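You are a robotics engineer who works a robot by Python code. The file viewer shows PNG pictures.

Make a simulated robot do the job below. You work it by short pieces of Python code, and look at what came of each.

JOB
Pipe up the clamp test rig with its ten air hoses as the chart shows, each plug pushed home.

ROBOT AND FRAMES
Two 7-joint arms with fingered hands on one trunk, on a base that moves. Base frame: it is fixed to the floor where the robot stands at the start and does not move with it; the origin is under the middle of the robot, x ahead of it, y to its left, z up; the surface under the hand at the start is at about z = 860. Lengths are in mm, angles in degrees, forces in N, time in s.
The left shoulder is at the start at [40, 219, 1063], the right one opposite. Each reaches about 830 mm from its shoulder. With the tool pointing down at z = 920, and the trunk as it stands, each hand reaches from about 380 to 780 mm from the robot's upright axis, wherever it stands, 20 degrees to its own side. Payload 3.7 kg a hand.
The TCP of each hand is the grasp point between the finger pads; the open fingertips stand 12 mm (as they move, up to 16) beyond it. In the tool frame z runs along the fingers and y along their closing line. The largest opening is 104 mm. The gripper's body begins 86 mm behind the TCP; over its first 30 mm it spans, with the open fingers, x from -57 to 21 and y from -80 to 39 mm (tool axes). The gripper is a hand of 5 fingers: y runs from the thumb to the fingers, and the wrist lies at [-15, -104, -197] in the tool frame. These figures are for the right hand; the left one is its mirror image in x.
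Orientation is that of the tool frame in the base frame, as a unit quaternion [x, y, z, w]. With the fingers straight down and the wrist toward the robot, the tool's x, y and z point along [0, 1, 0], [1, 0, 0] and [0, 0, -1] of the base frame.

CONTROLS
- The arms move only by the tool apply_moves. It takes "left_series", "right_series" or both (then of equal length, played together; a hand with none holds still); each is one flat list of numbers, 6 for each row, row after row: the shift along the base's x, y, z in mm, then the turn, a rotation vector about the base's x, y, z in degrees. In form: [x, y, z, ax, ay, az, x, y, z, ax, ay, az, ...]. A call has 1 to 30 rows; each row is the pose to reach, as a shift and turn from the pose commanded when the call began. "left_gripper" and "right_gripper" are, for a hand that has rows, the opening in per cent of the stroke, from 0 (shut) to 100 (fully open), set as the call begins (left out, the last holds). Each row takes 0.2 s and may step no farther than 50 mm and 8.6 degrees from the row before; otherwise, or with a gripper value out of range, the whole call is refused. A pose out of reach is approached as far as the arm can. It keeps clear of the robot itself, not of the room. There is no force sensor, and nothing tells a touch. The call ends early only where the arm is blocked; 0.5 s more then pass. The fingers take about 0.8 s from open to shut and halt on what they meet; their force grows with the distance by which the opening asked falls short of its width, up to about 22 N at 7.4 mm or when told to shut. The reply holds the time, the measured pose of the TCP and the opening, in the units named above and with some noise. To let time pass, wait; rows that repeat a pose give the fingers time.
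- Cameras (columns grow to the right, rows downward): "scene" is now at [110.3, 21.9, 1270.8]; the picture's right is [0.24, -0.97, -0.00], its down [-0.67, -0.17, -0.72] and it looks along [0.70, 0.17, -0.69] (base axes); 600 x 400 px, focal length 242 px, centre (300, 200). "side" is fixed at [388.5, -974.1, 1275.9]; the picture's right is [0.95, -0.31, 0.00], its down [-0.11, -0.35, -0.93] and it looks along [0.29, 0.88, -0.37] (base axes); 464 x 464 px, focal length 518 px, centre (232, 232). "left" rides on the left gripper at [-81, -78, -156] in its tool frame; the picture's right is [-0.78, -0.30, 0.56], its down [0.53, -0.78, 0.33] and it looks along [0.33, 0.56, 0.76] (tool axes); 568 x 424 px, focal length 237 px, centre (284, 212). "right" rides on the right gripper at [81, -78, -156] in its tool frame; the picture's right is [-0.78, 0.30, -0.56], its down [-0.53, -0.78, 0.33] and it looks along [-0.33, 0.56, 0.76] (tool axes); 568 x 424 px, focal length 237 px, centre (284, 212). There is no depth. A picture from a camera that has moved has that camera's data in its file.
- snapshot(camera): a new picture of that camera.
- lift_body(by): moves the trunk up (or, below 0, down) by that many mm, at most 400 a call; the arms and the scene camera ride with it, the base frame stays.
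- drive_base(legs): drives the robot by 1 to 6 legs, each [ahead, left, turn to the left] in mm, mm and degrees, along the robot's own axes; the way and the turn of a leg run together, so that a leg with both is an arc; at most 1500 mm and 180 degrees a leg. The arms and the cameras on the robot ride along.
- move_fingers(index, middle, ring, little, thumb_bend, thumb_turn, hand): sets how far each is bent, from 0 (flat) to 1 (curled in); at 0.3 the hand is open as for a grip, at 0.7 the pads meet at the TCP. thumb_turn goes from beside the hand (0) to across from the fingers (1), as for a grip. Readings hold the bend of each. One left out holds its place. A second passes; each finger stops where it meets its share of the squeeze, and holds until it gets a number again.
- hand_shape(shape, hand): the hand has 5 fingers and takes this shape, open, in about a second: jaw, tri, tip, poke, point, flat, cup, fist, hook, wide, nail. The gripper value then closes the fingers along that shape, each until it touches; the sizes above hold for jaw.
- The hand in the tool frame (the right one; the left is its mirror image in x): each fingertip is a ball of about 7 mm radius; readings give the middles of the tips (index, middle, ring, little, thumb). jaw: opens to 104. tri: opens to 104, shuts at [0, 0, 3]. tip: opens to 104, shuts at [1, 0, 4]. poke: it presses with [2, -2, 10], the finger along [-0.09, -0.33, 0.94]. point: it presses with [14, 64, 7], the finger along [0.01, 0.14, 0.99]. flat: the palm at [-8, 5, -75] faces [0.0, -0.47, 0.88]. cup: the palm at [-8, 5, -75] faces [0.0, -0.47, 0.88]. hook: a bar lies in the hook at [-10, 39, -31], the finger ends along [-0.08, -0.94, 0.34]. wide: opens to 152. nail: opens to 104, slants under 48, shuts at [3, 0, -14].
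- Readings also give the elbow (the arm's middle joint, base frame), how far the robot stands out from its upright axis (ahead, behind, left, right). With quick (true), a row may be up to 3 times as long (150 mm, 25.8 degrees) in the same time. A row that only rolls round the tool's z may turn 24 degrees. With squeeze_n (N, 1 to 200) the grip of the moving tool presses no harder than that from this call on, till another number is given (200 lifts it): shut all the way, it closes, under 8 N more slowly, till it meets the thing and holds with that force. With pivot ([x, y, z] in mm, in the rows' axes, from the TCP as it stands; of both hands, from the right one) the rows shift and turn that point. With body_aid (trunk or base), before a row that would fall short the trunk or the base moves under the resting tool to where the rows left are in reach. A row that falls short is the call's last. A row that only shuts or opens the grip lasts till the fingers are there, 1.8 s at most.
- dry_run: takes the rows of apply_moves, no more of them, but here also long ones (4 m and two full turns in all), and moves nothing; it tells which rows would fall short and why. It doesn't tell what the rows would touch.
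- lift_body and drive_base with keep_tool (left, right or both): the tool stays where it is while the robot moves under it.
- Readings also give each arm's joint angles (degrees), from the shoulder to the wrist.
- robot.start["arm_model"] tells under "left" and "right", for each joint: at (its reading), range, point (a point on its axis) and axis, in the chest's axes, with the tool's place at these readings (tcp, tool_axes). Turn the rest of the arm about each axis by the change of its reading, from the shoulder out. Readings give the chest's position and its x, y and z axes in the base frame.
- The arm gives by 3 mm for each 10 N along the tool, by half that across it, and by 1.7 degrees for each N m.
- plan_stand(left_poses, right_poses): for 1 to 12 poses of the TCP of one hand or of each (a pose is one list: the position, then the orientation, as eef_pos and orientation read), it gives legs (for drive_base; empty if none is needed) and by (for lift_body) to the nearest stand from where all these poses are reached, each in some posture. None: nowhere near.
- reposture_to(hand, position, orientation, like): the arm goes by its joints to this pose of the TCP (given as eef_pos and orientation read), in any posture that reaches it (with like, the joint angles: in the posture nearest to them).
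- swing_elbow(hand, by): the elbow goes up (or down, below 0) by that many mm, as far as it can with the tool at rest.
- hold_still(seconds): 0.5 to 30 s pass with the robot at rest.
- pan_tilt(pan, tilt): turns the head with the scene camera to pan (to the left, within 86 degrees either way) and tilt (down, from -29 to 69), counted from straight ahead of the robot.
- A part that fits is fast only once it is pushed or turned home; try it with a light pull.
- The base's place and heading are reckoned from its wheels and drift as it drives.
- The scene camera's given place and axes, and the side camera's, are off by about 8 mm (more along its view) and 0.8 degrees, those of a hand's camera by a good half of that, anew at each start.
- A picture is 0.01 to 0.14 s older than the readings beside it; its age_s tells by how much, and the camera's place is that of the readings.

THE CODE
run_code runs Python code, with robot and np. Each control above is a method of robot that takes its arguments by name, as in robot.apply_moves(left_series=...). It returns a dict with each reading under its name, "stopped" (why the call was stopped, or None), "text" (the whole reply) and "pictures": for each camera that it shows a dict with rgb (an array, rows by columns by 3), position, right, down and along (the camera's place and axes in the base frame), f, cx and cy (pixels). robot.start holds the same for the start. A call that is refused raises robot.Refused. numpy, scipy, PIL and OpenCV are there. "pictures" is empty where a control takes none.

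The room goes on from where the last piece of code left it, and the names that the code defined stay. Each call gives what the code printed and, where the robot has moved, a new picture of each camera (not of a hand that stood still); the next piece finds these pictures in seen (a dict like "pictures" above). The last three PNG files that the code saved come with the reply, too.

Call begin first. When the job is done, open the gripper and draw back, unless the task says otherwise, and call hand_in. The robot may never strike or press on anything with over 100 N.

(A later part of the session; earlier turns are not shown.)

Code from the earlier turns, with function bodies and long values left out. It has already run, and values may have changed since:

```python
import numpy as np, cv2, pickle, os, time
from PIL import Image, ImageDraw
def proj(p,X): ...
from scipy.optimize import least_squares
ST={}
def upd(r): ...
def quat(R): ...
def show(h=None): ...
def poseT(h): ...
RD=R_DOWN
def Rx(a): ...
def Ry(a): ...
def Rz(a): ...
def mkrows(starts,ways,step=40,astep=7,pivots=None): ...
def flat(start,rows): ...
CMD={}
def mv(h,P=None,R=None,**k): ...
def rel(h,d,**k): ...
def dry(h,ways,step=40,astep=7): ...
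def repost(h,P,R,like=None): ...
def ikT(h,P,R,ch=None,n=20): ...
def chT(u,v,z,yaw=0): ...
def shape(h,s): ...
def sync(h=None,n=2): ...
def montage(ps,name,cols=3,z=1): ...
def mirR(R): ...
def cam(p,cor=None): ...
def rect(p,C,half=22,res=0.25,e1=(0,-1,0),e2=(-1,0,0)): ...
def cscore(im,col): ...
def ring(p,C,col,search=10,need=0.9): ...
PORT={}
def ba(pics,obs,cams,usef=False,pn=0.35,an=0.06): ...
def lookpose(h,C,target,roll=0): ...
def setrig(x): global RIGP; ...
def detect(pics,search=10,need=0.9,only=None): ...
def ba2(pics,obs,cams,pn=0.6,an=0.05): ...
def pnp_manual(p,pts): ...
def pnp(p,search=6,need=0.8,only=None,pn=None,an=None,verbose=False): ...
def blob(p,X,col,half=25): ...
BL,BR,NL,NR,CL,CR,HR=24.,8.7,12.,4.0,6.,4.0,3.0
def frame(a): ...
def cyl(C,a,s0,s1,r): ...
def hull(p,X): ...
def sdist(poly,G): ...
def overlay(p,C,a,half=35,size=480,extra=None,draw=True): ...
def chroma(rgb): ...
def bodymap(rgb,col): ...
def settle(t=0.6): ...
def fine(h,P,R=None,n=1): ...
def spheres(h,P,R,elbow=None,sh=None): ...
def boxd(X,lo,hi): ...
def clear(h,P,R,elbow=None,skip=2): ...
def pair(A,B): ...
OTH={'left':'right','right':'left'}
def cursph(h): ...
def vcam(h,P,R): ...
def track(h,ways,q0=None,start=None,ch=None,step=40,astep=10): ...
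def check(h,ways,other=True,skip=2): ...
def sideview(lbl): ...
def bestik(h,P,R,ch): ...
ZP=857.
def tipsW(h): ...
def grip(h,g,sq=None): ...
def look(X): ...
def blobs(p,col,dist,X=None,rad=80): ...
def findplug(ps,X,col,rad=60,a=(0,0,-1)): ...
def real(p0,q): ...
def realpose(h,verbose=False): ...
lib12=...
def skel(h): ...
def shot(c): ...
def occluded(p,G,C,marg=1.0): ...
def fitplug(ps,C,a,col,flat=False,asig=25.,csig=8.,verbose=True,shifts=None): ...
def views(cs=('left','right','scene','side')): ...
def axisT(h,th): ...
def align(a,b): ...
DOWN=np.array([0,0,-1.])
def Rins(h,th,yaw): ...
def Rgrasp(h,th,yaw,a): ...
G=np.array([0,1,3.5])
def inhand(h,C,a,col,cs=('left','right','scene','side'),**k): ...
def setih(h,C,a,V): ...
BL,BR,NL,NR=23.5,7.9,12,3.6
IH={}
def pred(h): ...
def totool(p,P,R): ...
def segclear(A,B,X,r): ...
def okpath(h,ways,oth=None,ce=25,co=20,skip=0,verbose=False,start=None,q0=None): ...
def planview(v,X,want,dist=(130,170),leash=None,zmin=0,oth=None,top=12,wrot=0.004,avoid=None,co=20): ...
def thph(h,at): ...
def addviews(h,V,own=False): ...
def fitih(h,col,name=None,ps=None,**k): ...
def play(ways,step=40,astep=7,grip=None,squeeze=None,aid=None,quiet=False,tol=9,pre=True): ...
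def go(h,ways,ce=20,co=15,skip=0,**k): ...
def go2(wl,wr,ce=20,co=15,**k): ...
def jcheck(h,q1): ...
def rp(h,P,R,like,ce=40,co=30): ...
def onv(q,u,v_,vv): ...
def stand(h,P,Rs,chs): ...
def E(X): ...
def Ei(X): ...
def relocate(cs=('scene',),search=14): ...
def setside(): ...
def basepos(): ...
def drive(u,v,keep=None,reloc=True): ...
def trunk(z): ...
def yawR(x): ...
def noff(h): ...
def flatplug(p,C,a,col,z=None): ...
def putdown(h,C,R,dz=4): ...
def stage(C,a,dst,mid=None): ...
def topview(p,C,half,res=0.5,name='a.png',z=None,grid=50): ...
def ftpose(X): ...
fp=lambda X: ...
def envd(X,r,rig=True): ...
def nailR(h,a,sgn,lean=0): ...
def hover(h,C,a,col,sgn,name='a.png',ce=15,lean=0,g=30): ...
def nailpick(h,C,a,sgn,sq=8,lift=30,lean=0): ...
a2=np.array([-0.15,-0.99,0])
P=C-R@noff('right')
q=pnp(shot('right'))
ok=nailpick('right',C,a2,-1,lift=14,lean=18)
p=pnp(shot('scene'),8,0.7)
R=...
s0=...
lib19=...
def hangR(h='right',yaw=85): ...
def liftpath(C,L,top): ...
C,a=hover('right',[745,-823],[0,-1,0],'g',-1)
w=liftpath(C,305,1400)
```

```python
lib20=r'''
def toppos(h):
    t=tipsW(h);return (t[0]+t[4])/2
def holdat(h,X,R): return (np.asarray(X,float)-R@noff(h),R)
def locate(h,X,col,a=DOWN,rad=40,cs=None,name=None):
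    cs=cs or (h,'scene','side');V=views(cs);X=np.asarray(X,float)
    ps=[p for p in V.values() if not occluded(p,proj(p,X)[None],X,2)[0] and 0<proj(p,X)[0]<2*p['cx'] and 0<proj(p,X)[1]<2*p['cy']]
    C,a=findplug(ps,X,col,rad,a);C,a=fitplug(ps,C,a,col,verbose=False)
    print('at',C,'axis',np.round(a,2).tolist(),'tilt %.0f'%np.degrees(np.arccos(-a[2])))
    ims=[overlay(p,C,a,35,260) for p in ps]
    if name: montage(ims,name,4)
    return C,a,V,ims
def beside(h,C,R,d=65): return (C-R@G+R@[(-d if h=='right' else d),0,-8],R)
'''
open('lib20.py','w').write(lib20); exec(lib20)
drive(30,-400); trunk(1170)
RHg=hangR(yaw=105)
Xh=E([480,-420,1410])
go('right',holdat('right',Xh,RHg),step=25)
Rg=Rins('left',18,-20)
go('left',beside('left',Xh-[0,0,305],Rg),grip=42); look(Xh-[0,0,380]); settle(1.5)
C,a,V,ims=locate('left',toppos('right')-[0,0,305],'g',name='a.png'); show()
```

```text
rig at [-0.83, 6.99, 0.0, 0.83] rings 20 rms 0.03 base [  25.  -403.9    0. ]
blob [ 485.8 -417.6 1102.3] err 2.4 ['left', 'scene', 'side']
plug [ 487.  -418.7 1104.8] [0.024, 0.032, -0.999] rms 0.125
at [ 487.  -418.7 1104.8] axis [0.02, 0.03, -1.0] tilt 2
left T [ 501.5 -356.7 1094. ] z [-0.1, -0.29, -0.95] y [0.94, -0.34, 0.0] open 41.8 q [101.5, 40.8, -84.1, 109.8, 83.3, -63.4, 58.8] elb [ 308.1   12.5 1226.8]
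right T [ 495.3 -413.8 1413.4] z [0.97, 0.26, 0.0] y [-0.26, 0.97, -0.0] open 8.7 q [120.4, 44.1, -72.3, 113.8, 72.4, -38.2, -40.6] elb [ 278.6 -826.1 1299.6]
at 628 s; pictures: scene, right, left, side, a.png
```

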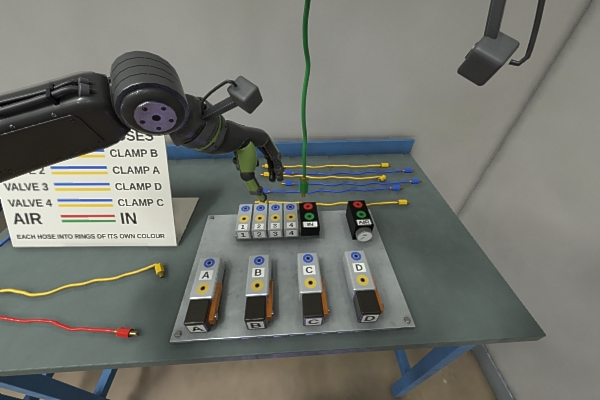

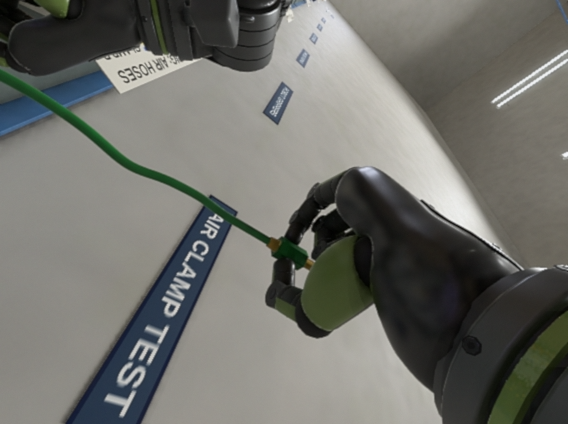

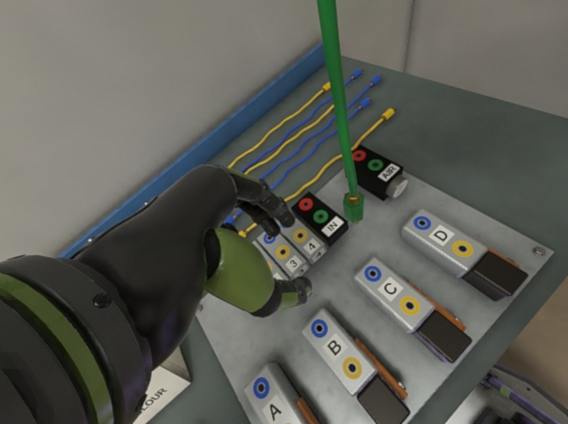

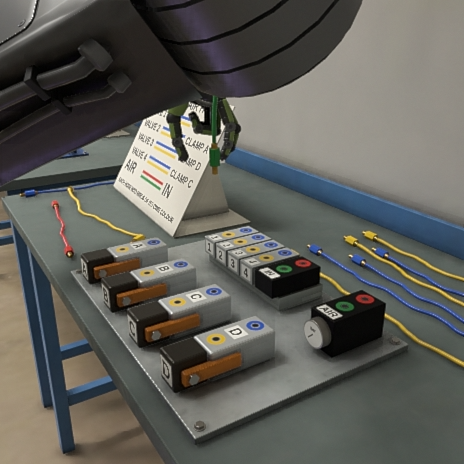

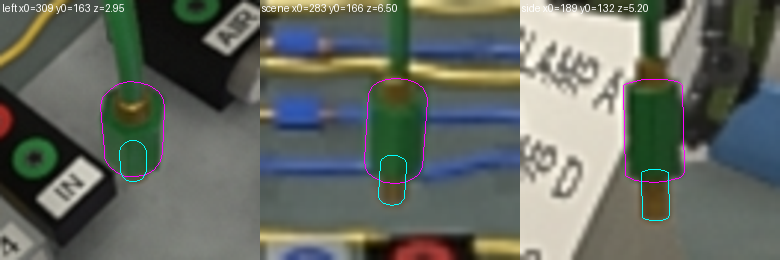

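```python
lib21=r'''
CT=np.array([0,0.,5.5])
def inhand(h,C,a,col,cs,bnd=(6,15)):
    V=views(cs);C,a=fitplug(list(V.values()),C,a,col,verbose=False,bnd=bnd);P,R=V[h]['real']
    c=R.T@(C-P);at=R.T@a;IH[h]=(c,at)
    t=np.array(ST[h+'_fingertips'])
    print(h,'in tool',c,'th %.1f ph %.1f'%thph(h,at),'open',ST[h+'_opening'],'tips',t[0],t[1],t[4],'rings',[V[k]['nring'] for k in V])
    return C,a,V
def trigrasp(h,C,a,col,yaw,th=18,sq=10,cs=None,name='a.png',co=10):
    cs=cs or (h,'scene','side');sg=1 if h=='left' else -1
    R=Rgrasp(h,th,yaw,a);sync(h,1)
    go(h,[(C-R@CT+R@[sg*30,0,-5],R),(C-R@CT,R)],step=12,co=co,ce=8);settle(0.8)
    for it in range(3):
        C,a,V=inhand(h,C,a,col,cs,(10,15));e=IH[h][0]-CT
        if abs(e[0])<1.6 and abs(e[2])<1.6 and abs(e[1])<4: break
        if it==2: print('not centred');break
        rel(h,R@e*0.9,step=8);settle(0.8)
    ims=[overlay(p,C,a,32,260) for p in V.values()]
    grip(h,0,sq);settle(0.8)
    C,a,V=inhand(h,C,a,col,cs)
    montage(ims+[overlay(p,C,a,32,260) for p in V.values()],name,len(ims))
    return C,a
'''
open('lib21.py','w').write(lib21); exec(lib21)
C,a=trigrasp('left',C,a,'g',-20)
```

```text
left in tool [-2.  -7.1  5.8] th 21.1 ph 3.1 open 41.8 tips [-9.2 28.8  4.7] [ 8.6 29.2  4. ] [  0.3 -29.5   3.9] rings [10, 20, 19]
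left in tool [1.6 2.3 5.6] th 28.7 ph -2.5 open 41.8 tips [-9.2 28.8  4.7] [ 8.6 29.2  4. ] [  0.3 -29.5   3.9] rings [11, 20, 19]
left in tool [1.8 3.5 6.1] th 24.2 ph -2.9 open 41.8 tips [-9.2 28.8  4.7] [ 8.6 29.2  4. ] [  0.3 -29.5   3.9] rings [11, 20, 18]
not centred
left in tool [-2.7  0.4  6.1] th 37.5 ph -1.6 open 7.9 tips [-8.5  6.6  4.2] [ 8.8 10.5  4.4] [ -1.3 -13.    3.1] rings [10, 20, 19]
at 637 s; pictures: scene, left, side, a.png
```

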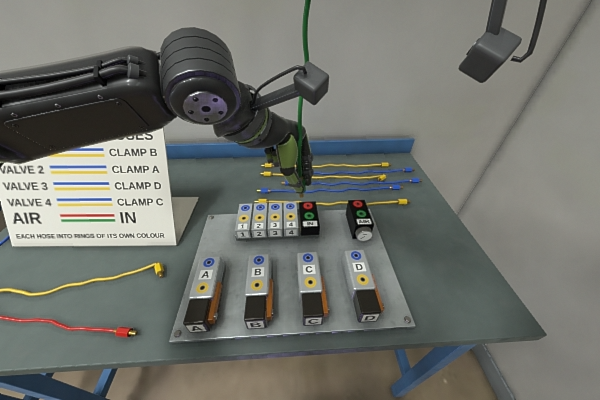

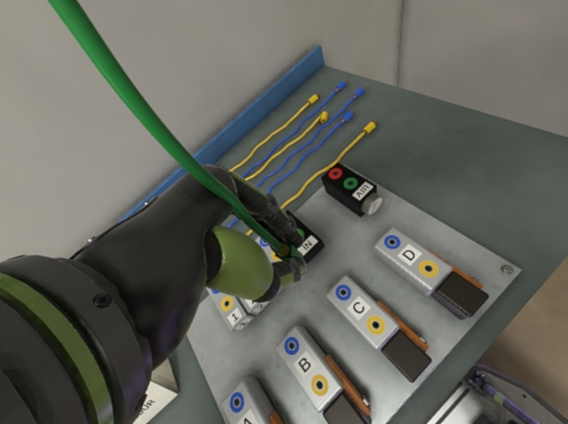

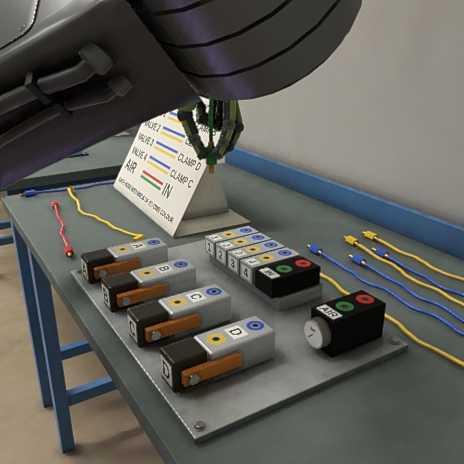

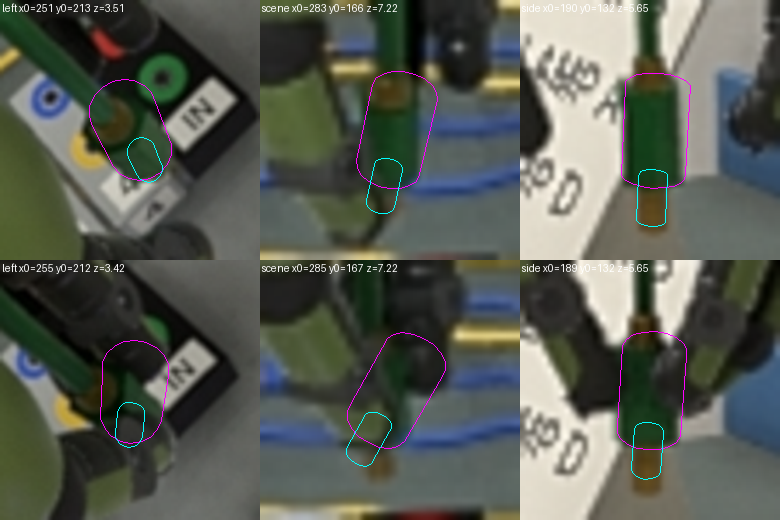

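```python
lib22=r'''
def cmaps(rgb,col):
    f=rgb.astype(np.float32);r,g,b=f[...,0],f[...,1],f[...,2];m=f.max(-1)+14
    yel=np.minimum((g-b)/m,(r-0.93*g)/m*3+0.05)
    if col=='y': return np.clip((yel-0.14)/0.3,0,1),np.clip((yel-0.08)/0.2,0,1)
    Y=np.clip((yel-0.06)/0.2,0,1)
    if col=='r': Y=Y*np.clip((g/(r+1)-0.4)/0.2,0,1)
    s_={'b':((b-np.maximum(r,g))/m,0.08,0.32),'r':((r-np.maximum(g,b))/m,0.22,0.5),'g':(np.minimum(g-r,(g-b)*1.3)/m,0.1,0.3)}[col]
    return np.clip((s_[0]-s_[1])/(s_[2]-s_[1]),0,1),Y
def fitplug(ps,C,a,col,flat=False,asig=15.,csig=5.,verbose=True,bnd=None,own=0.35):
    ps=[cam(p) for p in ps];C=np.asarray(C,float);a,e,f=frame(a);D=[]
    for k,p in enumerate(ps):
        uv=proj(p,C);sc_=p['f']/((C-p['position'])@p['along']);r=int(38*sc_)+2
        if sc_<0: continue
        H,W_=p['rgb'].shape[:2]
        xs=np.arange(max(0,int(uv[0])-r),min(W_,int(uv[0])+r));ys=np.arange(max(0,int(uv[1])-r),min(H,int(uv[1])+r))
        if len(xs)<4 or len(ys)<4: continue
        G=np.stack(np.meshgrid(xs+.5,ys+.5),-1).reshape(-1,2);rgb=p['rgb'][ys[0]:ys[-1]+1,xs[0]:xs[-1]+1].reshape(-1,3)
        ok=~occluded(p,G,C,0.5)
        if ok.sum()<20: continue
        d=(C-p['position']);cs_=abs(d@a)/np.linalg.norm(d)
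        w=min(1,0.8/sc_)**0.6*(own if cs_>0.8 and len(ps)>1 else 1)
        D.append((p,G[ok],*cmaps(rgb[ok],col),sc_,w))
    def un(x):
        aa=a+e*np.radians(x[3])+f*np.radians(x[4])*(not flat);c=C+x[:3]*([1,1,0] if flat else 1)
        return c,aa/np.linalg.norm(aa)
    def sb_(p,G,c,aa): return sdist(hull(p,cyl(c,aa,-BL/2,BL/2,BR)),G)
    def sn_(p,G,c,aa): return sdist(hull(p,np.vstack([cyl(c,aa,BL/2,BL/2+NL-2,NR),cyl(c,aa,BL/2+NL-1,BL/2+NL+0.3,NR*0.55)])),G)
    def sc2(p,G,c,aa): return sdist(hull(p,cyl(c,aa,-BL/2-CL,-BL/2,CR)),G)
    x=np.zeros(5);bb=np.array([bnd[0]]*3+[bnd[1]]*2,float) if bnd else np.array([20,20,20,50,50.])
    for it,soft in enumerate((1.4,0.7,0.45)):
        c,aa=un(x);sel=[]
        for p,G,B,Y,sc_,w in D:
            sb,sn,sl=sb_(p,G,c,aa),sn_(p,G,c,aa),sc2(p,G,c,aa);sh=sdist(hull(p,cyl(c,aa,-BL/2-CL-16,-BL/2-CL,HR+1.5)),G)
            band=(5,3,2.5)[it]*sc_+1.2;m=(np.minimum(np.minimum(sb,sn),sl)<band)
            if m.sum()<10: continue
            sb,sn,sl,sh=sb[m],sn[m],sl[m],sh[m];front=(p['position']-c)@aa>0
            wb=(sb<band)&((np.minimum(sl,sh)>0.8)|((sb<-0.8)&(col=='y')))
            if col=='y': wb&=(sn>0.8)|(sb<-0.8)
            elif front: wb&=(sn>0.8)
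            wn=(sn<band)&(sb>1.0);wc=(sl<band)&(sh>0.5)&((sb>1.0)|(not front))&(col!='y')&(sn>band)
            sel.append((p,G[m],B[m],Y[m],wb,wn,wc,w))
        def fun(x):
            c,aa=un(x);res=[np.zeros(0)];sg=lambda s_:1/(1+np.exp(np.clip(s_/soft,-30,30)))
            for p,G,B,Y,wb,wn,wc,w in sel:
                res.append(w*(sg(sb_(p,G[wb],c,aa))-B[wb]));res.append(1.5*w*(sg(sn_(p,G[wn],c,aa))-Y[wn]))
                if wc.any(): res.append(w*(sg(sc2(p,G[wc],c,aa))-Y[wc]))
            return np.r_[np.concatenate(res)/0.25,np.tile(np.r_[x[:3]/csig,x[3:]/asig],4)]
        s_=least_squares(fun,np.clip(x,-bb*.99,bb*.99)+1e-3,x_scale=[1,1,1,3,3],max_nfev=25,loss='soft_l1',f_scale=1.0,bounds=(-bb,bb));x=s_.x
    c,aa=un(x)
    if verbose: print('plug',c,np.round(aa,3).tolist(),'rms',np.round(np.sqrt((s_.fun**2).mean())*0.25,3))
    return c,aa
def overlay(p,C,a,half=35,size=480,extra=None,draw=True):
    p=cam(p);C=np.asarray(C,float);uv=proj(p,C);r=min(300,max(8,int(half*p['f']/max(20,(C-p['position'])@p['along']))))
    x0,y0=int(np.clip(uv[0],-2000,2000))-r,int(np.clip(uv[1],-2000,2000))-r;z=size/(2*r)
    im=Image.fromarray(p['rgb']).crop((x0,y0,x0+2*r,y0+2*r)).point(lambda v:int(255*(v/255)**0.7)).resize((size,size),Image.BICUBIC);d=ImageDraw.Draw(im)
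    if draw and a is not None:
        for X,c in((cyl(C,a,-BL/2,BL/2,BR),(255,0,255)),(cyl(C,a,BL/2,BL/2+NL,NR),(0,255,255))):
            h=(hull(p,X)-[x0,y0])*z;d.line([tuple(x) for x in h]+[tuple(h[0])],fill=c)
    for X in (extra if extra is not None else []):
        x,y=(proj(p,X)-[x0,y0])*z;d.line([(x-4,y),(x+4,y)],fill=(255,255,255));d.line([(x,y-4),(x,y+4)],fill=(255,255,255))
    d.text((2,2),'%s %d %d z%.2f'%(p['cam'],x0,y0,z),fill=(255,255,255))
    return im
'''
open('lib22.py','w').write(lib22); exec(lib22)
IH['left']=(np.array([0,-1,7.]),axisT('left',15))
C,a,V=inhand('left',*pred('left'),'g',('left','scene','side'))
C,a,V=inhand('left',C,a,'g',('left','scene','side'))
ims=[overlay(p,C,a,32,330) for p in V.values()]
for p in V.values():
    B,Y=cmaps(p['rgb'],'g'); q=dict(p); q['rgb']=(np.stack([Y,B,0*B],-1)*255).astype(np.uint8); ims.append(overlay(q,C,a,32,330))
montage(ims,'a.png',3)
```

```text
left in tool [4.4 0.2 6.5] th 6.2 ph -3.1 open 7.9 tips [-8.5  6.6  4.2] [ 8.8 10.5  4.4] [ -1.3 -13.    3.1] rings [10, 20, 19]
left in tool [7.7 0.6 7.7] th -1.2 ph -2.8 open 7.9 tips [-8.5  6.6  4.2] [ 8.8 10.5  4.4] [ -1.3 -13.    3.1] rings [10, 20, 18]
at 637 s; pictures: a.png
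```

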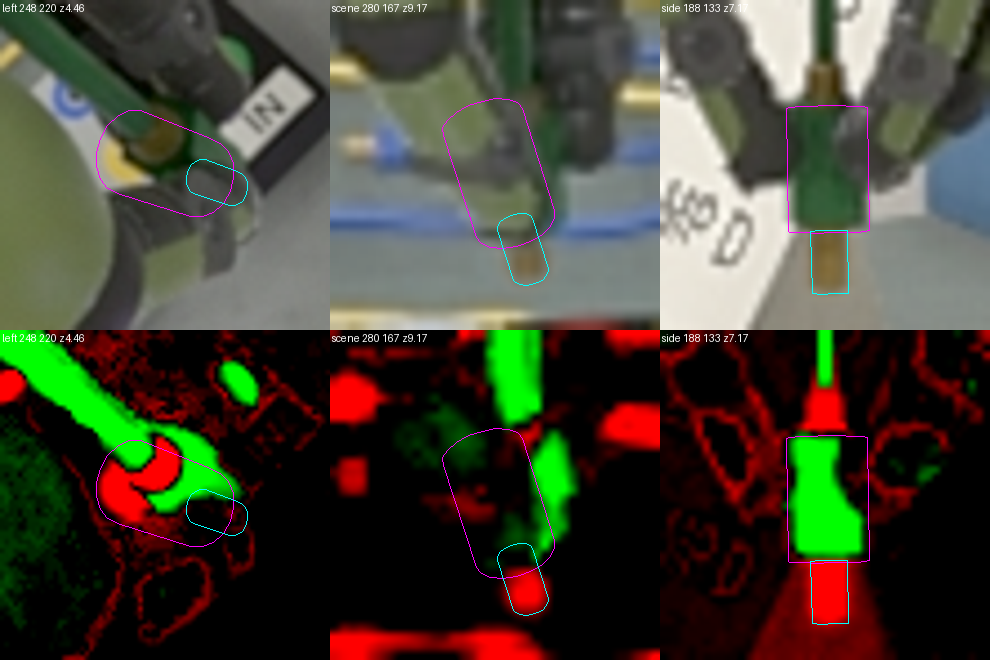

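```python
s1=lib22[lib22.index('def fitplug'):lib22.index('def overlay')]
s1=s1.replace("own=0.35):","own=0.35,gp=None,gw=14):").replace("return np.r_[np.concatenate(res)/0.25,np.tile(np.r_[x[:3]/csig,x[3:]/asig],4)]",
 "pr=np.tile(np.cross(gp-c,aa)/1.2,gw*3) if gp is not None else []\n            return np.r_[np.concatenate(res)/0.25,np.tile(np.r_[x[:3]/csig,x[3:]/asig],4),pr]")
s1=s1.replace("sel.append((p,G[m],B[m],Y[m],wb,wn,wc,w))","Ym=Y[m];o_=wn&(sn>0.8);lo=min(np.median(Ym[o_]),0.7) if o_.sum()>4 else 0;Ym=np.clip((Ym-lo)/(1-lo),0,1)\n            sel.append((p,G[m],B[m],Ym,wb,wn,wc,w))")
lib23=s1+r'''
def cmaps(rgb,col):
    f=rgb.astype(np.float32);r,g,b=f[...,0],f[...,1],f[...,2];m=f.max(-1)+14
    yel=np.minimum((g-b)/m,(r-0.93*g)/m*3+0.05)
    Y=np.clip((yel-0.09)/0.26,0,1)
    if col=='y': return np.clip((yel-0.14)/0.3,0,1),Y
    if col=='r': Y=Y*np.clip((g/(r+1)-0.4)/0.2,0,1)
    s_={'b':((b-np.maximum(r,g))/m,0.08,0.32),'r':((r-np.maximum(g,b))/m,0.22,0.5),'g':(np.minimum(g-r,(g-b)*1.3)/m,0.08,0.28)}[col]
    return np.clip((s_[0]-s_[1])/(s_[2]-s_[1]),0,1),Y
def grippt(h):
    t=np.array(ST[h+'_fingertips'])[[0,1,4]];A=2*(t[1:,:2]-t[0,:2]);b=(t[1:,:2]**2).sum(1)-(t[0,:2]**2).sum()
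    c=np.linalg.solve(A,b);return np.array([np.clip(c[0],-4,4)*0.8,c[1]-0.5,3.7])
def inhand(h,C,a,col,cs,bnd=(6,15),held=False):
    V=views(cs);P,R=V[h]['real'];gp=P+R@grippt(h) if held else None
    for it in range(2 if held else 1): C,a=fitplug(list(V.values()),C,a,col,verbose=False,bnd=bnd,gp=gp)
    c=R.T@(C-P);at=R.T@a;IH[h]=(c,at);t=np.array(ST[h+'_fingertips'])
    print(h,'in tool',c,'tip',c+at*(BL/2+NL),'th %.1f ph %.1f'%thph(h,at),'open',ST[h+'_opening'],'tips y',t[[0,1,4],1],'rings',[V[k]['nring'] for k in V])
    return C,a,V
def trigrasp(h,C,a,col,yaw,th=18,sq=10,cs=None,name='a.png',co=10):
    cs=cs or (h,'scene','side');sg=1 if h=='left' else -1
    R=Rgrasp(h,th,yaw,a);sync(h,1)
    go(h,[(C-R@CT+R@[sg*30,0,-5],R),(C-R@CT,R)],step=12,co=co,ce=8);settle(0.8)
    for it in range(3):
        C,a,V=inhand(h,C,a,col,cs,(8,6));e=IH[h][0]-CT
        if abs(e[0])<1.6 and abs(e[2])<1.6 and abs(e[1])<4: break
        if it==2: print('not centred');break
        rel(h,R@e*0.9,step=8);settle(0.8)
    ims=[overlay(p,C,a,32,260) for p in V.values()]
    grip(h,0,sq);settle(0.8)
    C,a,V=inhand(h,C,a,col,cs,held=True)
    montage(ims+[overlay(p,C,a,32,260) for p in V.values()],name,len(ims))
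    return C,a
'''
open('lib23.py','w').write(lib23); exec(lib23)
print(grippt('left'))
IH['left']=(np.array([2,-1,7.]),axisT('left',15))
C,a,V=inhand('left',*pred('left'),'g',('left','scene','side'),held=True)
montage([overlay(p,C,a,32,330) for p in V.values()],'a.png',3)
```

```text
[ 1.8 -1.1  3.7]
left in tool [ 2.4 -0.4  5.8] tip [ 7.  -0.9 29.1] th 11.2 ph -1.4 open 7.9 tips y [  6.6  10.5 -13. ] rings [10, 20, 18]
at 637 s; pictures: a.png
```

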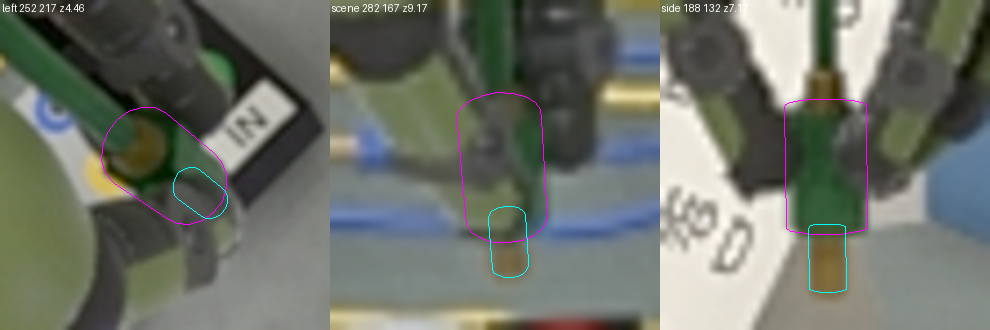

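```python
lib24=r'''
def tipT(h): return IH[h][0]+IH[h][1]*(BL/2+NL)
def Rport(h,yaw):
    at=IH[h][1];th=thph(h,at)[0]
    return Rins(h,th,yaw)@align(at,axisT(h,th))
def both(h,ways,follow,check_=True,ce=3,**k):
    """move hand h along ways; the other hand follows the plug if 'follow'"""
    ways=[(np.asarray(P,float),R) for P,R in ways]
    if not follow: return go(h,ways,ce=ce,skip=2,co=8,**k) if check_ else play({h:ways},**k)
    o=OTH[h];c0=CMD[h][0]+CMD[h][1]@IH[h][0]
    wo=[(CMD[o][0]+(P+R@IH[h][0]-c0),CMD[o][1]) for P,R in ways];d={h:ways,o:wo}
    return go2(d['left'],d['right'],ce=ce,co=8,**k) if check_ else play(d,**k)
def overport(h,port,yaw,dz): R=Rport(h,yaw);return (PORT[port]+[0,0,dz]-R@tipT(h),R)
def aim(h,port,cs,fit=True,name='a.png'):
    """measure nose tip against the port"""
    col=port[-1]
    if fit: C,a,V=inhand(h,*pred(h),col,cs,(3,6),held=True)
    else: V=views(cs)
    P,R=V[h]['real'];C=P+R@IH[h][0];a=R@IH[h][1];tip=P+R@tipT(h);e=tip-PORT[port]
    print('tip-port',e,'axis',np.round(a,3).tolist(),'real-read',P-poseT(h)[0])
    ims=[overlay(p,C+a*8,None,30,300,[PORT[port]]) if False else overlay(p,C,a,38,320,[PORT[port]]) for p in V.values()]
    if name: montage(ims,name,4)
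    return e,ims,V
'''
open('lib24.py','w').write(lib24); exec(lib24)
sync(); rel('right',[0,0,-7],step=7)
both('left',[overport('left','INg',-20,70),overport('left','INg',-20,9)],True,step=20)
look(PORT['INg']); settle()
e,ims,V=aim('left','INg',('left','scene','side'))
```

```text
left in tool [ 1.8 -1.6  0.2] tip [ 7.2  1.  23.1] th 13.3 ph 6.3 open 8.7 tips y [  7.8  11.8 -13.9] rings [8, 19, 3]
tip-port [ 4.8 -1.3 14.8] axis [0.137, -0.013, -0.99] real-read [ 0.4 -1.1  0.3]
at 644 s; pictures: scene, right, left, side, a.png
```

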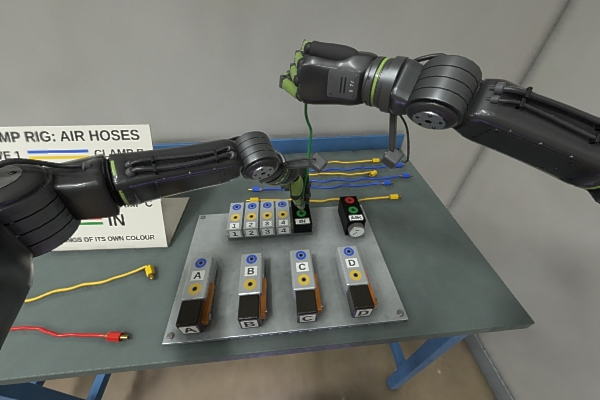

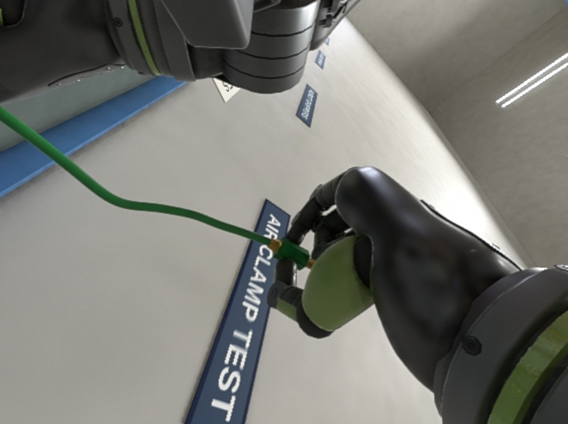

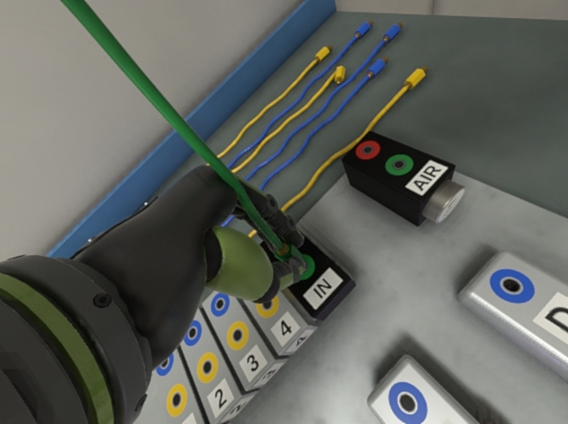

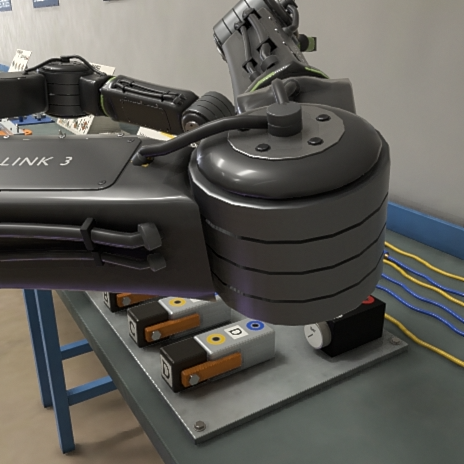

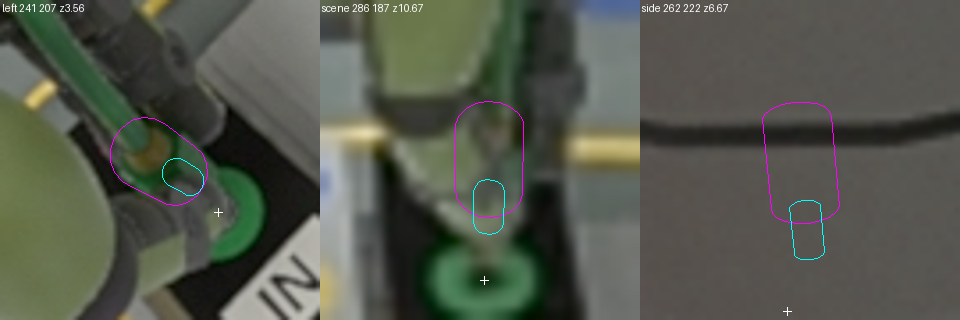

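```python
IH['left']=(np.array([2.4,-0.4,6.3]),np.array([np.sin(np.radians(11.2)),np.sin(np.radians(-1.4)),np.cos(np.radians(11.2))]))
show('right')
r=upd(robot.swing_elbow(hand='right',by=160)); print(r['stopped']); show('right'); settle()
e,ims,V=aim('left','INg',('left','scene','side'),fit=False)
```

```text
right T [ 604.8 -438.6 1250. ] z [0.97, 0.26, 0.0] y [-0.26, 0.97, -0.0] open 9.1 q [93.5, 47.7, -76.1, 110.5, 54.7, -19.7, -48.5] elb [ 303.3 -840.  1188.7]
None
right T [ 604.9 -438.4 1250.1] z [0.97, 0.26, 0.0] y [-0.26, 0.97, -0.0] open 9.1 q [132.8, 41.8, -126.6, 110.4, -46.1, -14.8, 73.8] elb [ 262.3 -818.8 1329.8]
tip-port [ 2.6 -1.9  8.6] axis [0.002, -0.002, -1.0] real-read [ 0.4 -1.1  0.4]
at 647 s; pictures: scene, side, a.png
```

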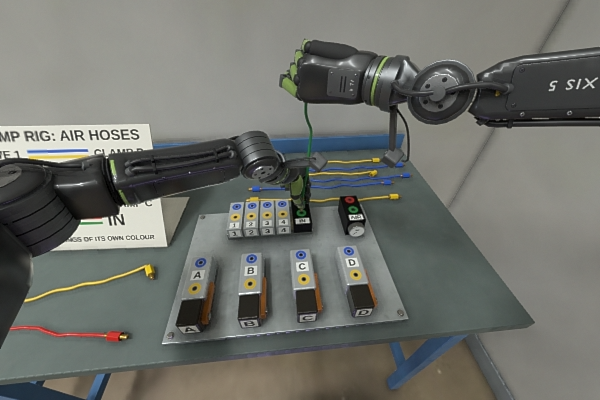

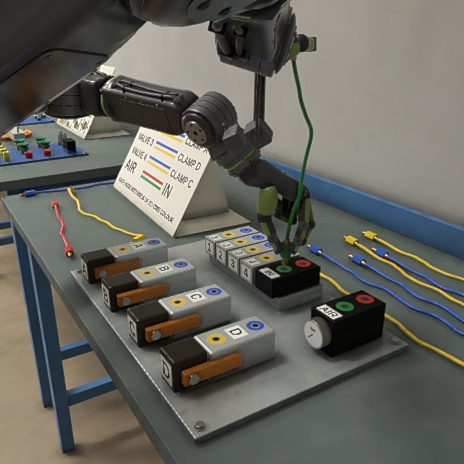

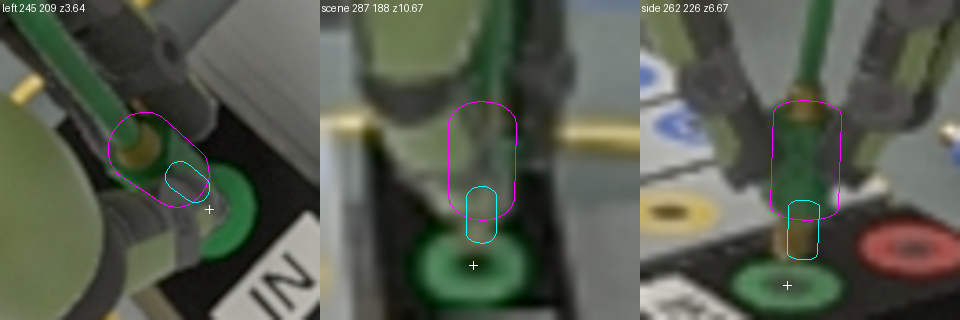

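```python
e,ims0,V=aim('left','INg',('left','scene','side'),name=None)
def servo(h,port,yaw,dz,V,follow):
    """command so that the real nose tip comes dz over the port"""
    Pr,Rr=V[h]['real'];P,R=overport(h,port,yaw,dz);D=CMD[h][1]@Rr.T
    return (P+(CMD[h][0]-Pr),D@R)
both('left',[servo('left','INg',-20,4,V,True)],True,check_=False,step=10); settle()
e,ims,V=aim('left','INg',('left','scene','side'),name=None)
montage(ims0+ims,'a.png',3)
```

```text
left in tool [ 2.7 -0.8  6. ] tip [ 6.4 -3.2 29.4] th 8.8 ph -5.8 open 8.2 tips y [  6.7  11.8 -11.9] rings [8, 19, 17]
tip-port [ 0.3 -1.7  8.9] axis [-0.084, -0.014, -0.996] real-read [ 0.4 -1.1  0.4]
left in tool [ 2.5 -0.   4.8] tip [ 8.3 -2.3 27.7] th 14.3 ph -5.4 open 8.2 tips y [  6.7  11.8 -11.8] rings [8, 19, 15]
tip-port [0.4 3.  4.2] axis [0.035, 0.087, -0.996] real-read [ 0.1 -0.4 -0.4]
at 649 s; pictures: scene, right, left, side, a.png
```

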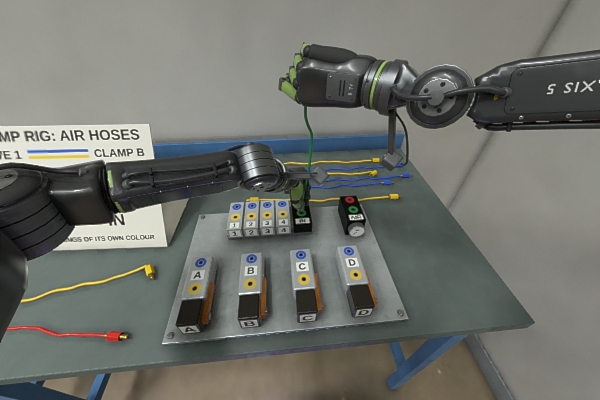

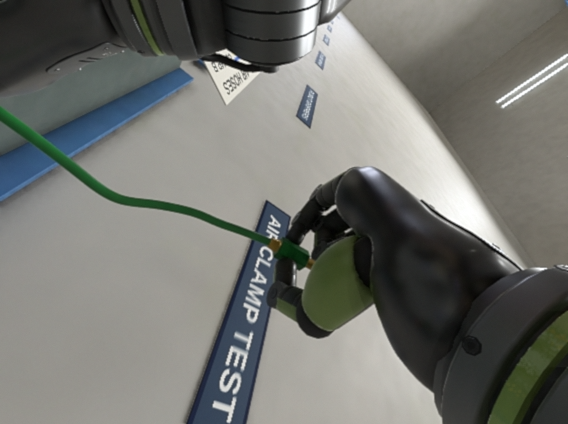

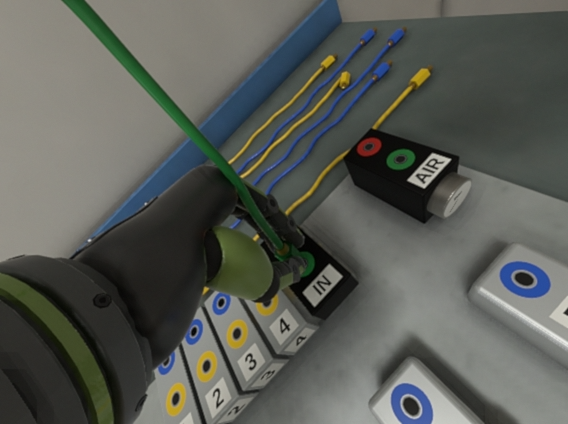

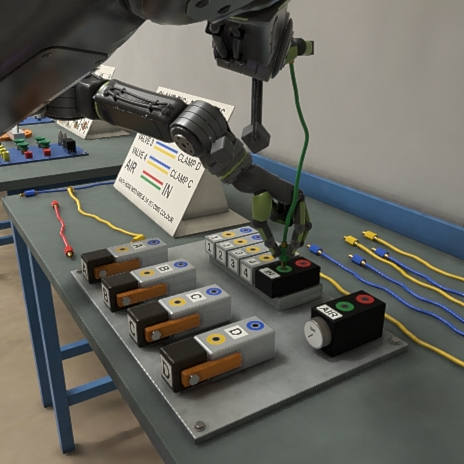

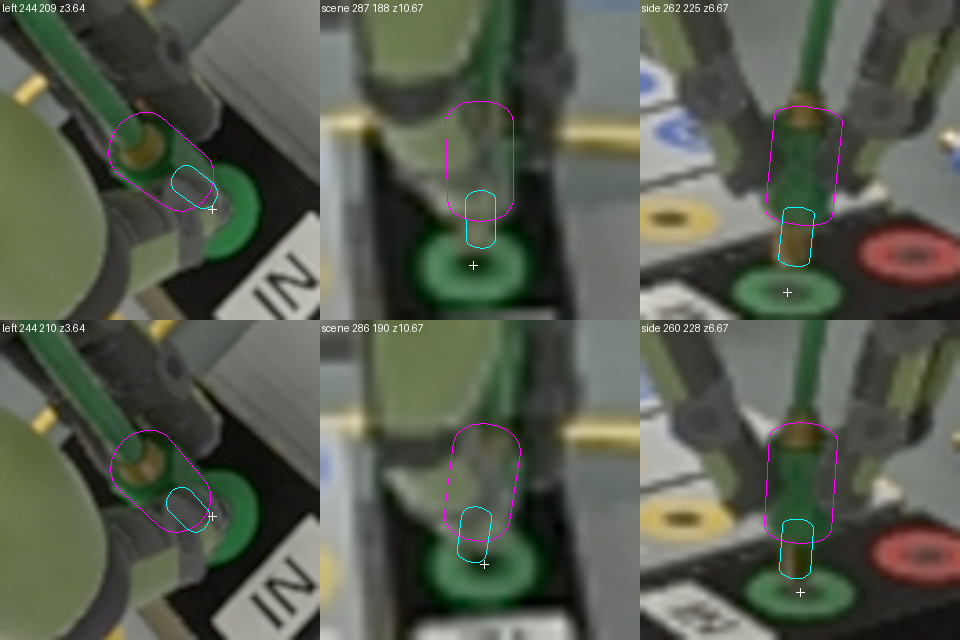

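```python
def setIH(h,c,th,ph):
    s_=1 if h=='left' else -1; t,p_=np.radians([th,ph]); IH[h]=(np.array(c,float),np.array([s_*np.sin(t)*np.cos(p_),np.sin(p_),np.cos(t)*np.cos(p_)]))
setIH('left',[2.5,-0.5,5.8],11,-5.5)
P4,R4=servo('left','INg',-20,4,V,True)
ims=[]
for dz in (1,-2,-5,-8,-11,-14):
    both('left',[(P4+[0,0,dz-4],R4)],True,check_=False,step=10); settle(0.5)
    V=views(('left','side')); P,R=V['left']['real']; tip=P+R@tipT('left')
    print(dz,'tip',tip-PORT['INg'],'tips',np.array(ST['left_fingertips'])[[0,1,4]].ravel())
    ims.append(overlay(V['side'],PORT['INg']+[0,0,12],None,30,270,[PORT['INg']]))
    if tip[2]-PORT['INg'][2]-dz>3: break
montage(ims,'a.png',6)
```

```text
1 tip [0.3 0.4 1.7] tips [ -8.7   6.7   4.5   9.3  11.8   3.9  -0.7 -11.8   2.7]
-2 tip [ 0.6  0.4 -0.9] tips [ -8.7   6.7   4.5   8.4  10.7   3.9  -0.3 -13.    3.8]
-5 tip [ 0.4 -0.1 -4.7] tips [ -8.7   6.7   4.5  10.6  10.9   4.1  -0.8 -11.9   1.5]
-8 tip [-1.2  2.1 -5.9] tips [ -8.7   6.7   4.5  10.6  10.9   4.1  -0.8 -11.9   1.5]
-11 tip [ 0.6  0.4 -6.7] tips [ -8.5   5.8   2.7  10.   11.    3.6  -0.3 -11.2   1.4]
at 655 s; pictures: scene, right, left, side, a.png
```

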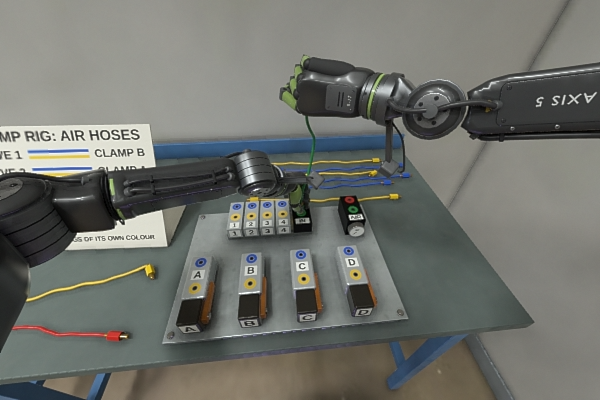

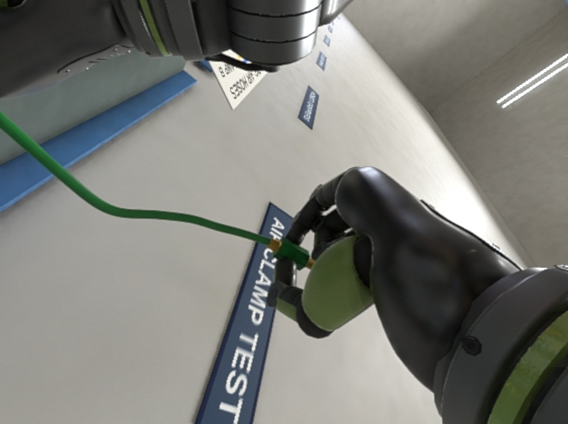

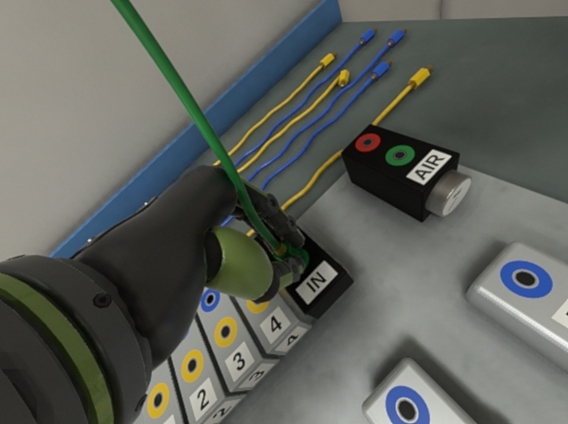

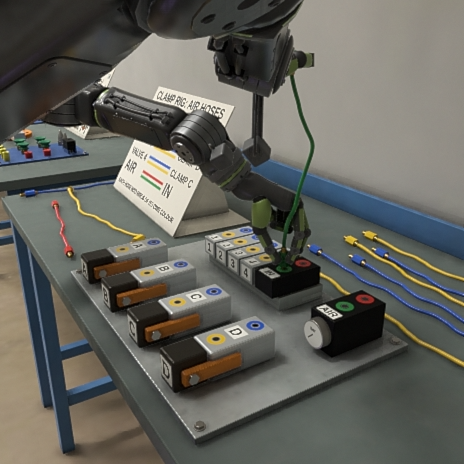

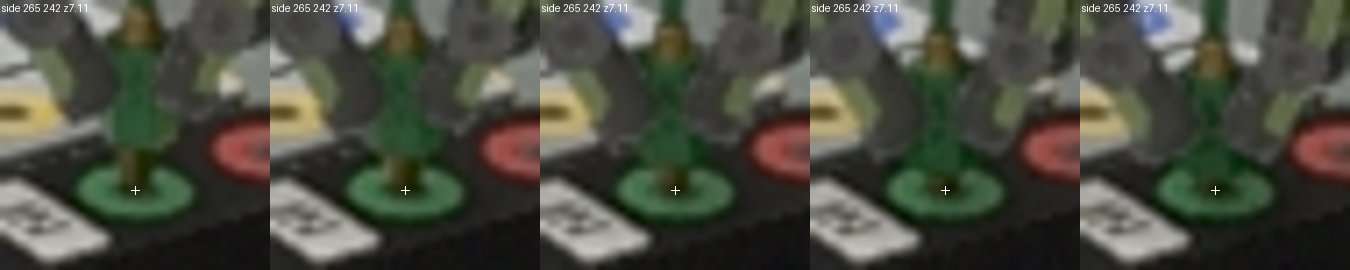

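```python
grip('left',0,200); ims=[]
def pstate(h,port,cs=('side',)):
    V=views((h,)+cs); P,R=V[h]['real']; tip=P+R@tipT(h); t=np.array(ST[h+'_fingertips'])
    lag=poseT(h)[0]-CMD[h][0]
    print('tip',tip-PORT[port],'lag',lag,'tips',t[0],t[1],t[4],'open',ST[h+'_opening'])
    return V,tip-PORT[port],lag
for dz in (-11,-13,-15,-17):
    play({'left':[(P4+[0,0,dz-4],R4)]},step=10,tol=14); settle(0.5)
    V,e,lag=pstate('left','INg')
    ims.append(overlay(V['side'],PORT['INg']+[0,0,12],None,30,330,[PORT['INg']]))
    if e[2]<-11 or lag[2]>8: break
montage(ims,'a.png',6)
```

```text
tip [ 0.5  0.4 -7. ] lag [1.6 0.4 2. ] tips [-7.8  6.9  4. ] [ 7.7 11.5  3.5] [ -0.9 -10.5   2.5] open 6.6
tip [-0.4 -0.2 -8. ] lag [ 0.8 -0.3  3. ] tips [-7.8  6.9  4. ] [ 7.7 11.5  3.5] [ -0.9 -10.5   2.5] open 6.7
tip [ -2.2   0.2 -10.7] lag [-1.3 -0.4  2.8] tips [-6.4  2.3  2.1] [14.9 10.4  2.8] [ 0.2 -7.9  0.9] open 8.2
tip [ -0.7  -0.6 -11.5] lag [-0.2  0.2  4.6] tips [-8.2  1.6  2.1] [10.7 12.1  3.4] [-1.3 -7.8  0.2] open 7.8
at 660 s; pictures: scene, side, a.png
```

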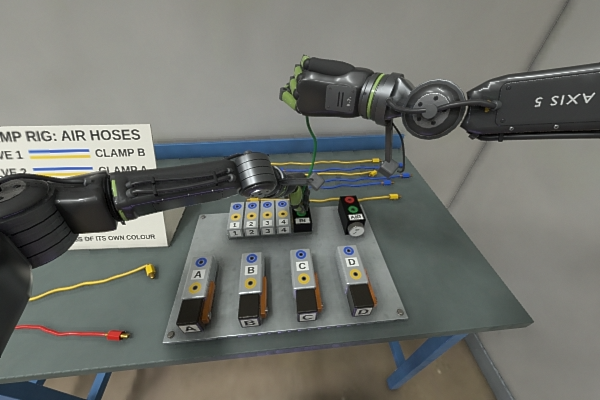

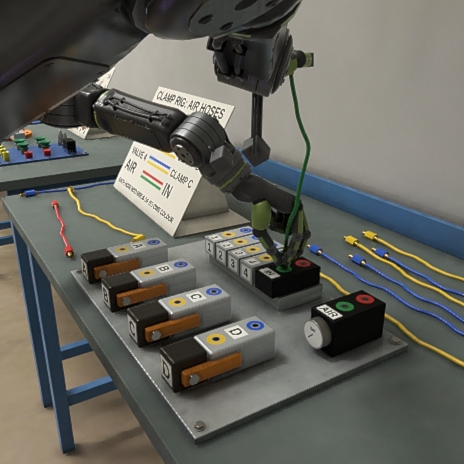

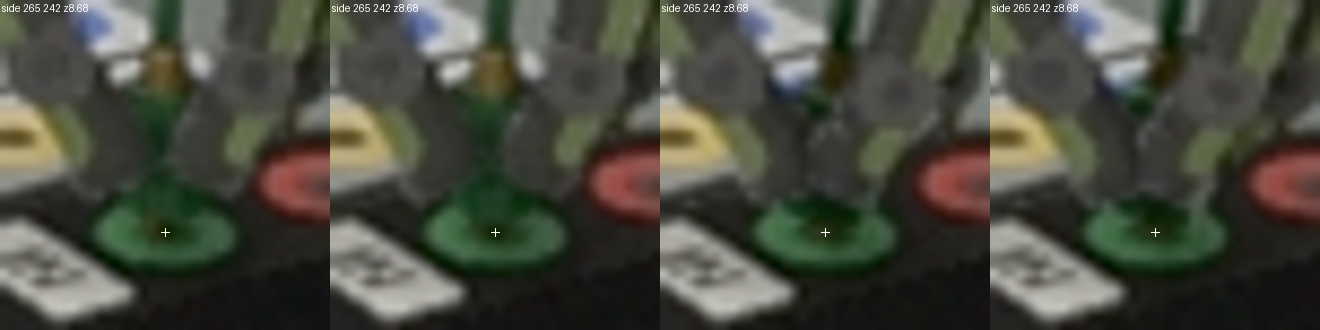

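```python
V=views(('left','scene')); ims=[overlay(p,PORT['INg']+[0,0,14],None,35,330,[PORT['INg']]) for p in V.values()]
rel('left',[0,0,4],step=10,grip=30,tol=14); settle()
R=CMD['left'][1]; mv('left',CMD['left'][0]+R@[45,0,-5]+[0,0,20],R,step=15); settle()
V=views(('left','scene','side'))
C,a=fitplug(list(V.values()),PORT['INg']+[0,0,18],DOWN,'g'); print(C+a*(BL/2+NL)-PORT['INg'])
ims+=[overlay(p,C,a,35,330,[PORT['INg']]) for p in V.values()]
montage(ims,'a.png',5)
```

```text
plug [ 596.2 -439.   931. ] [-0.045, 0.141, -0.989] rms 0.311
[-0.7  4.9 -9.4]
at 663 s; pictures: scene, left, side, a.png
```

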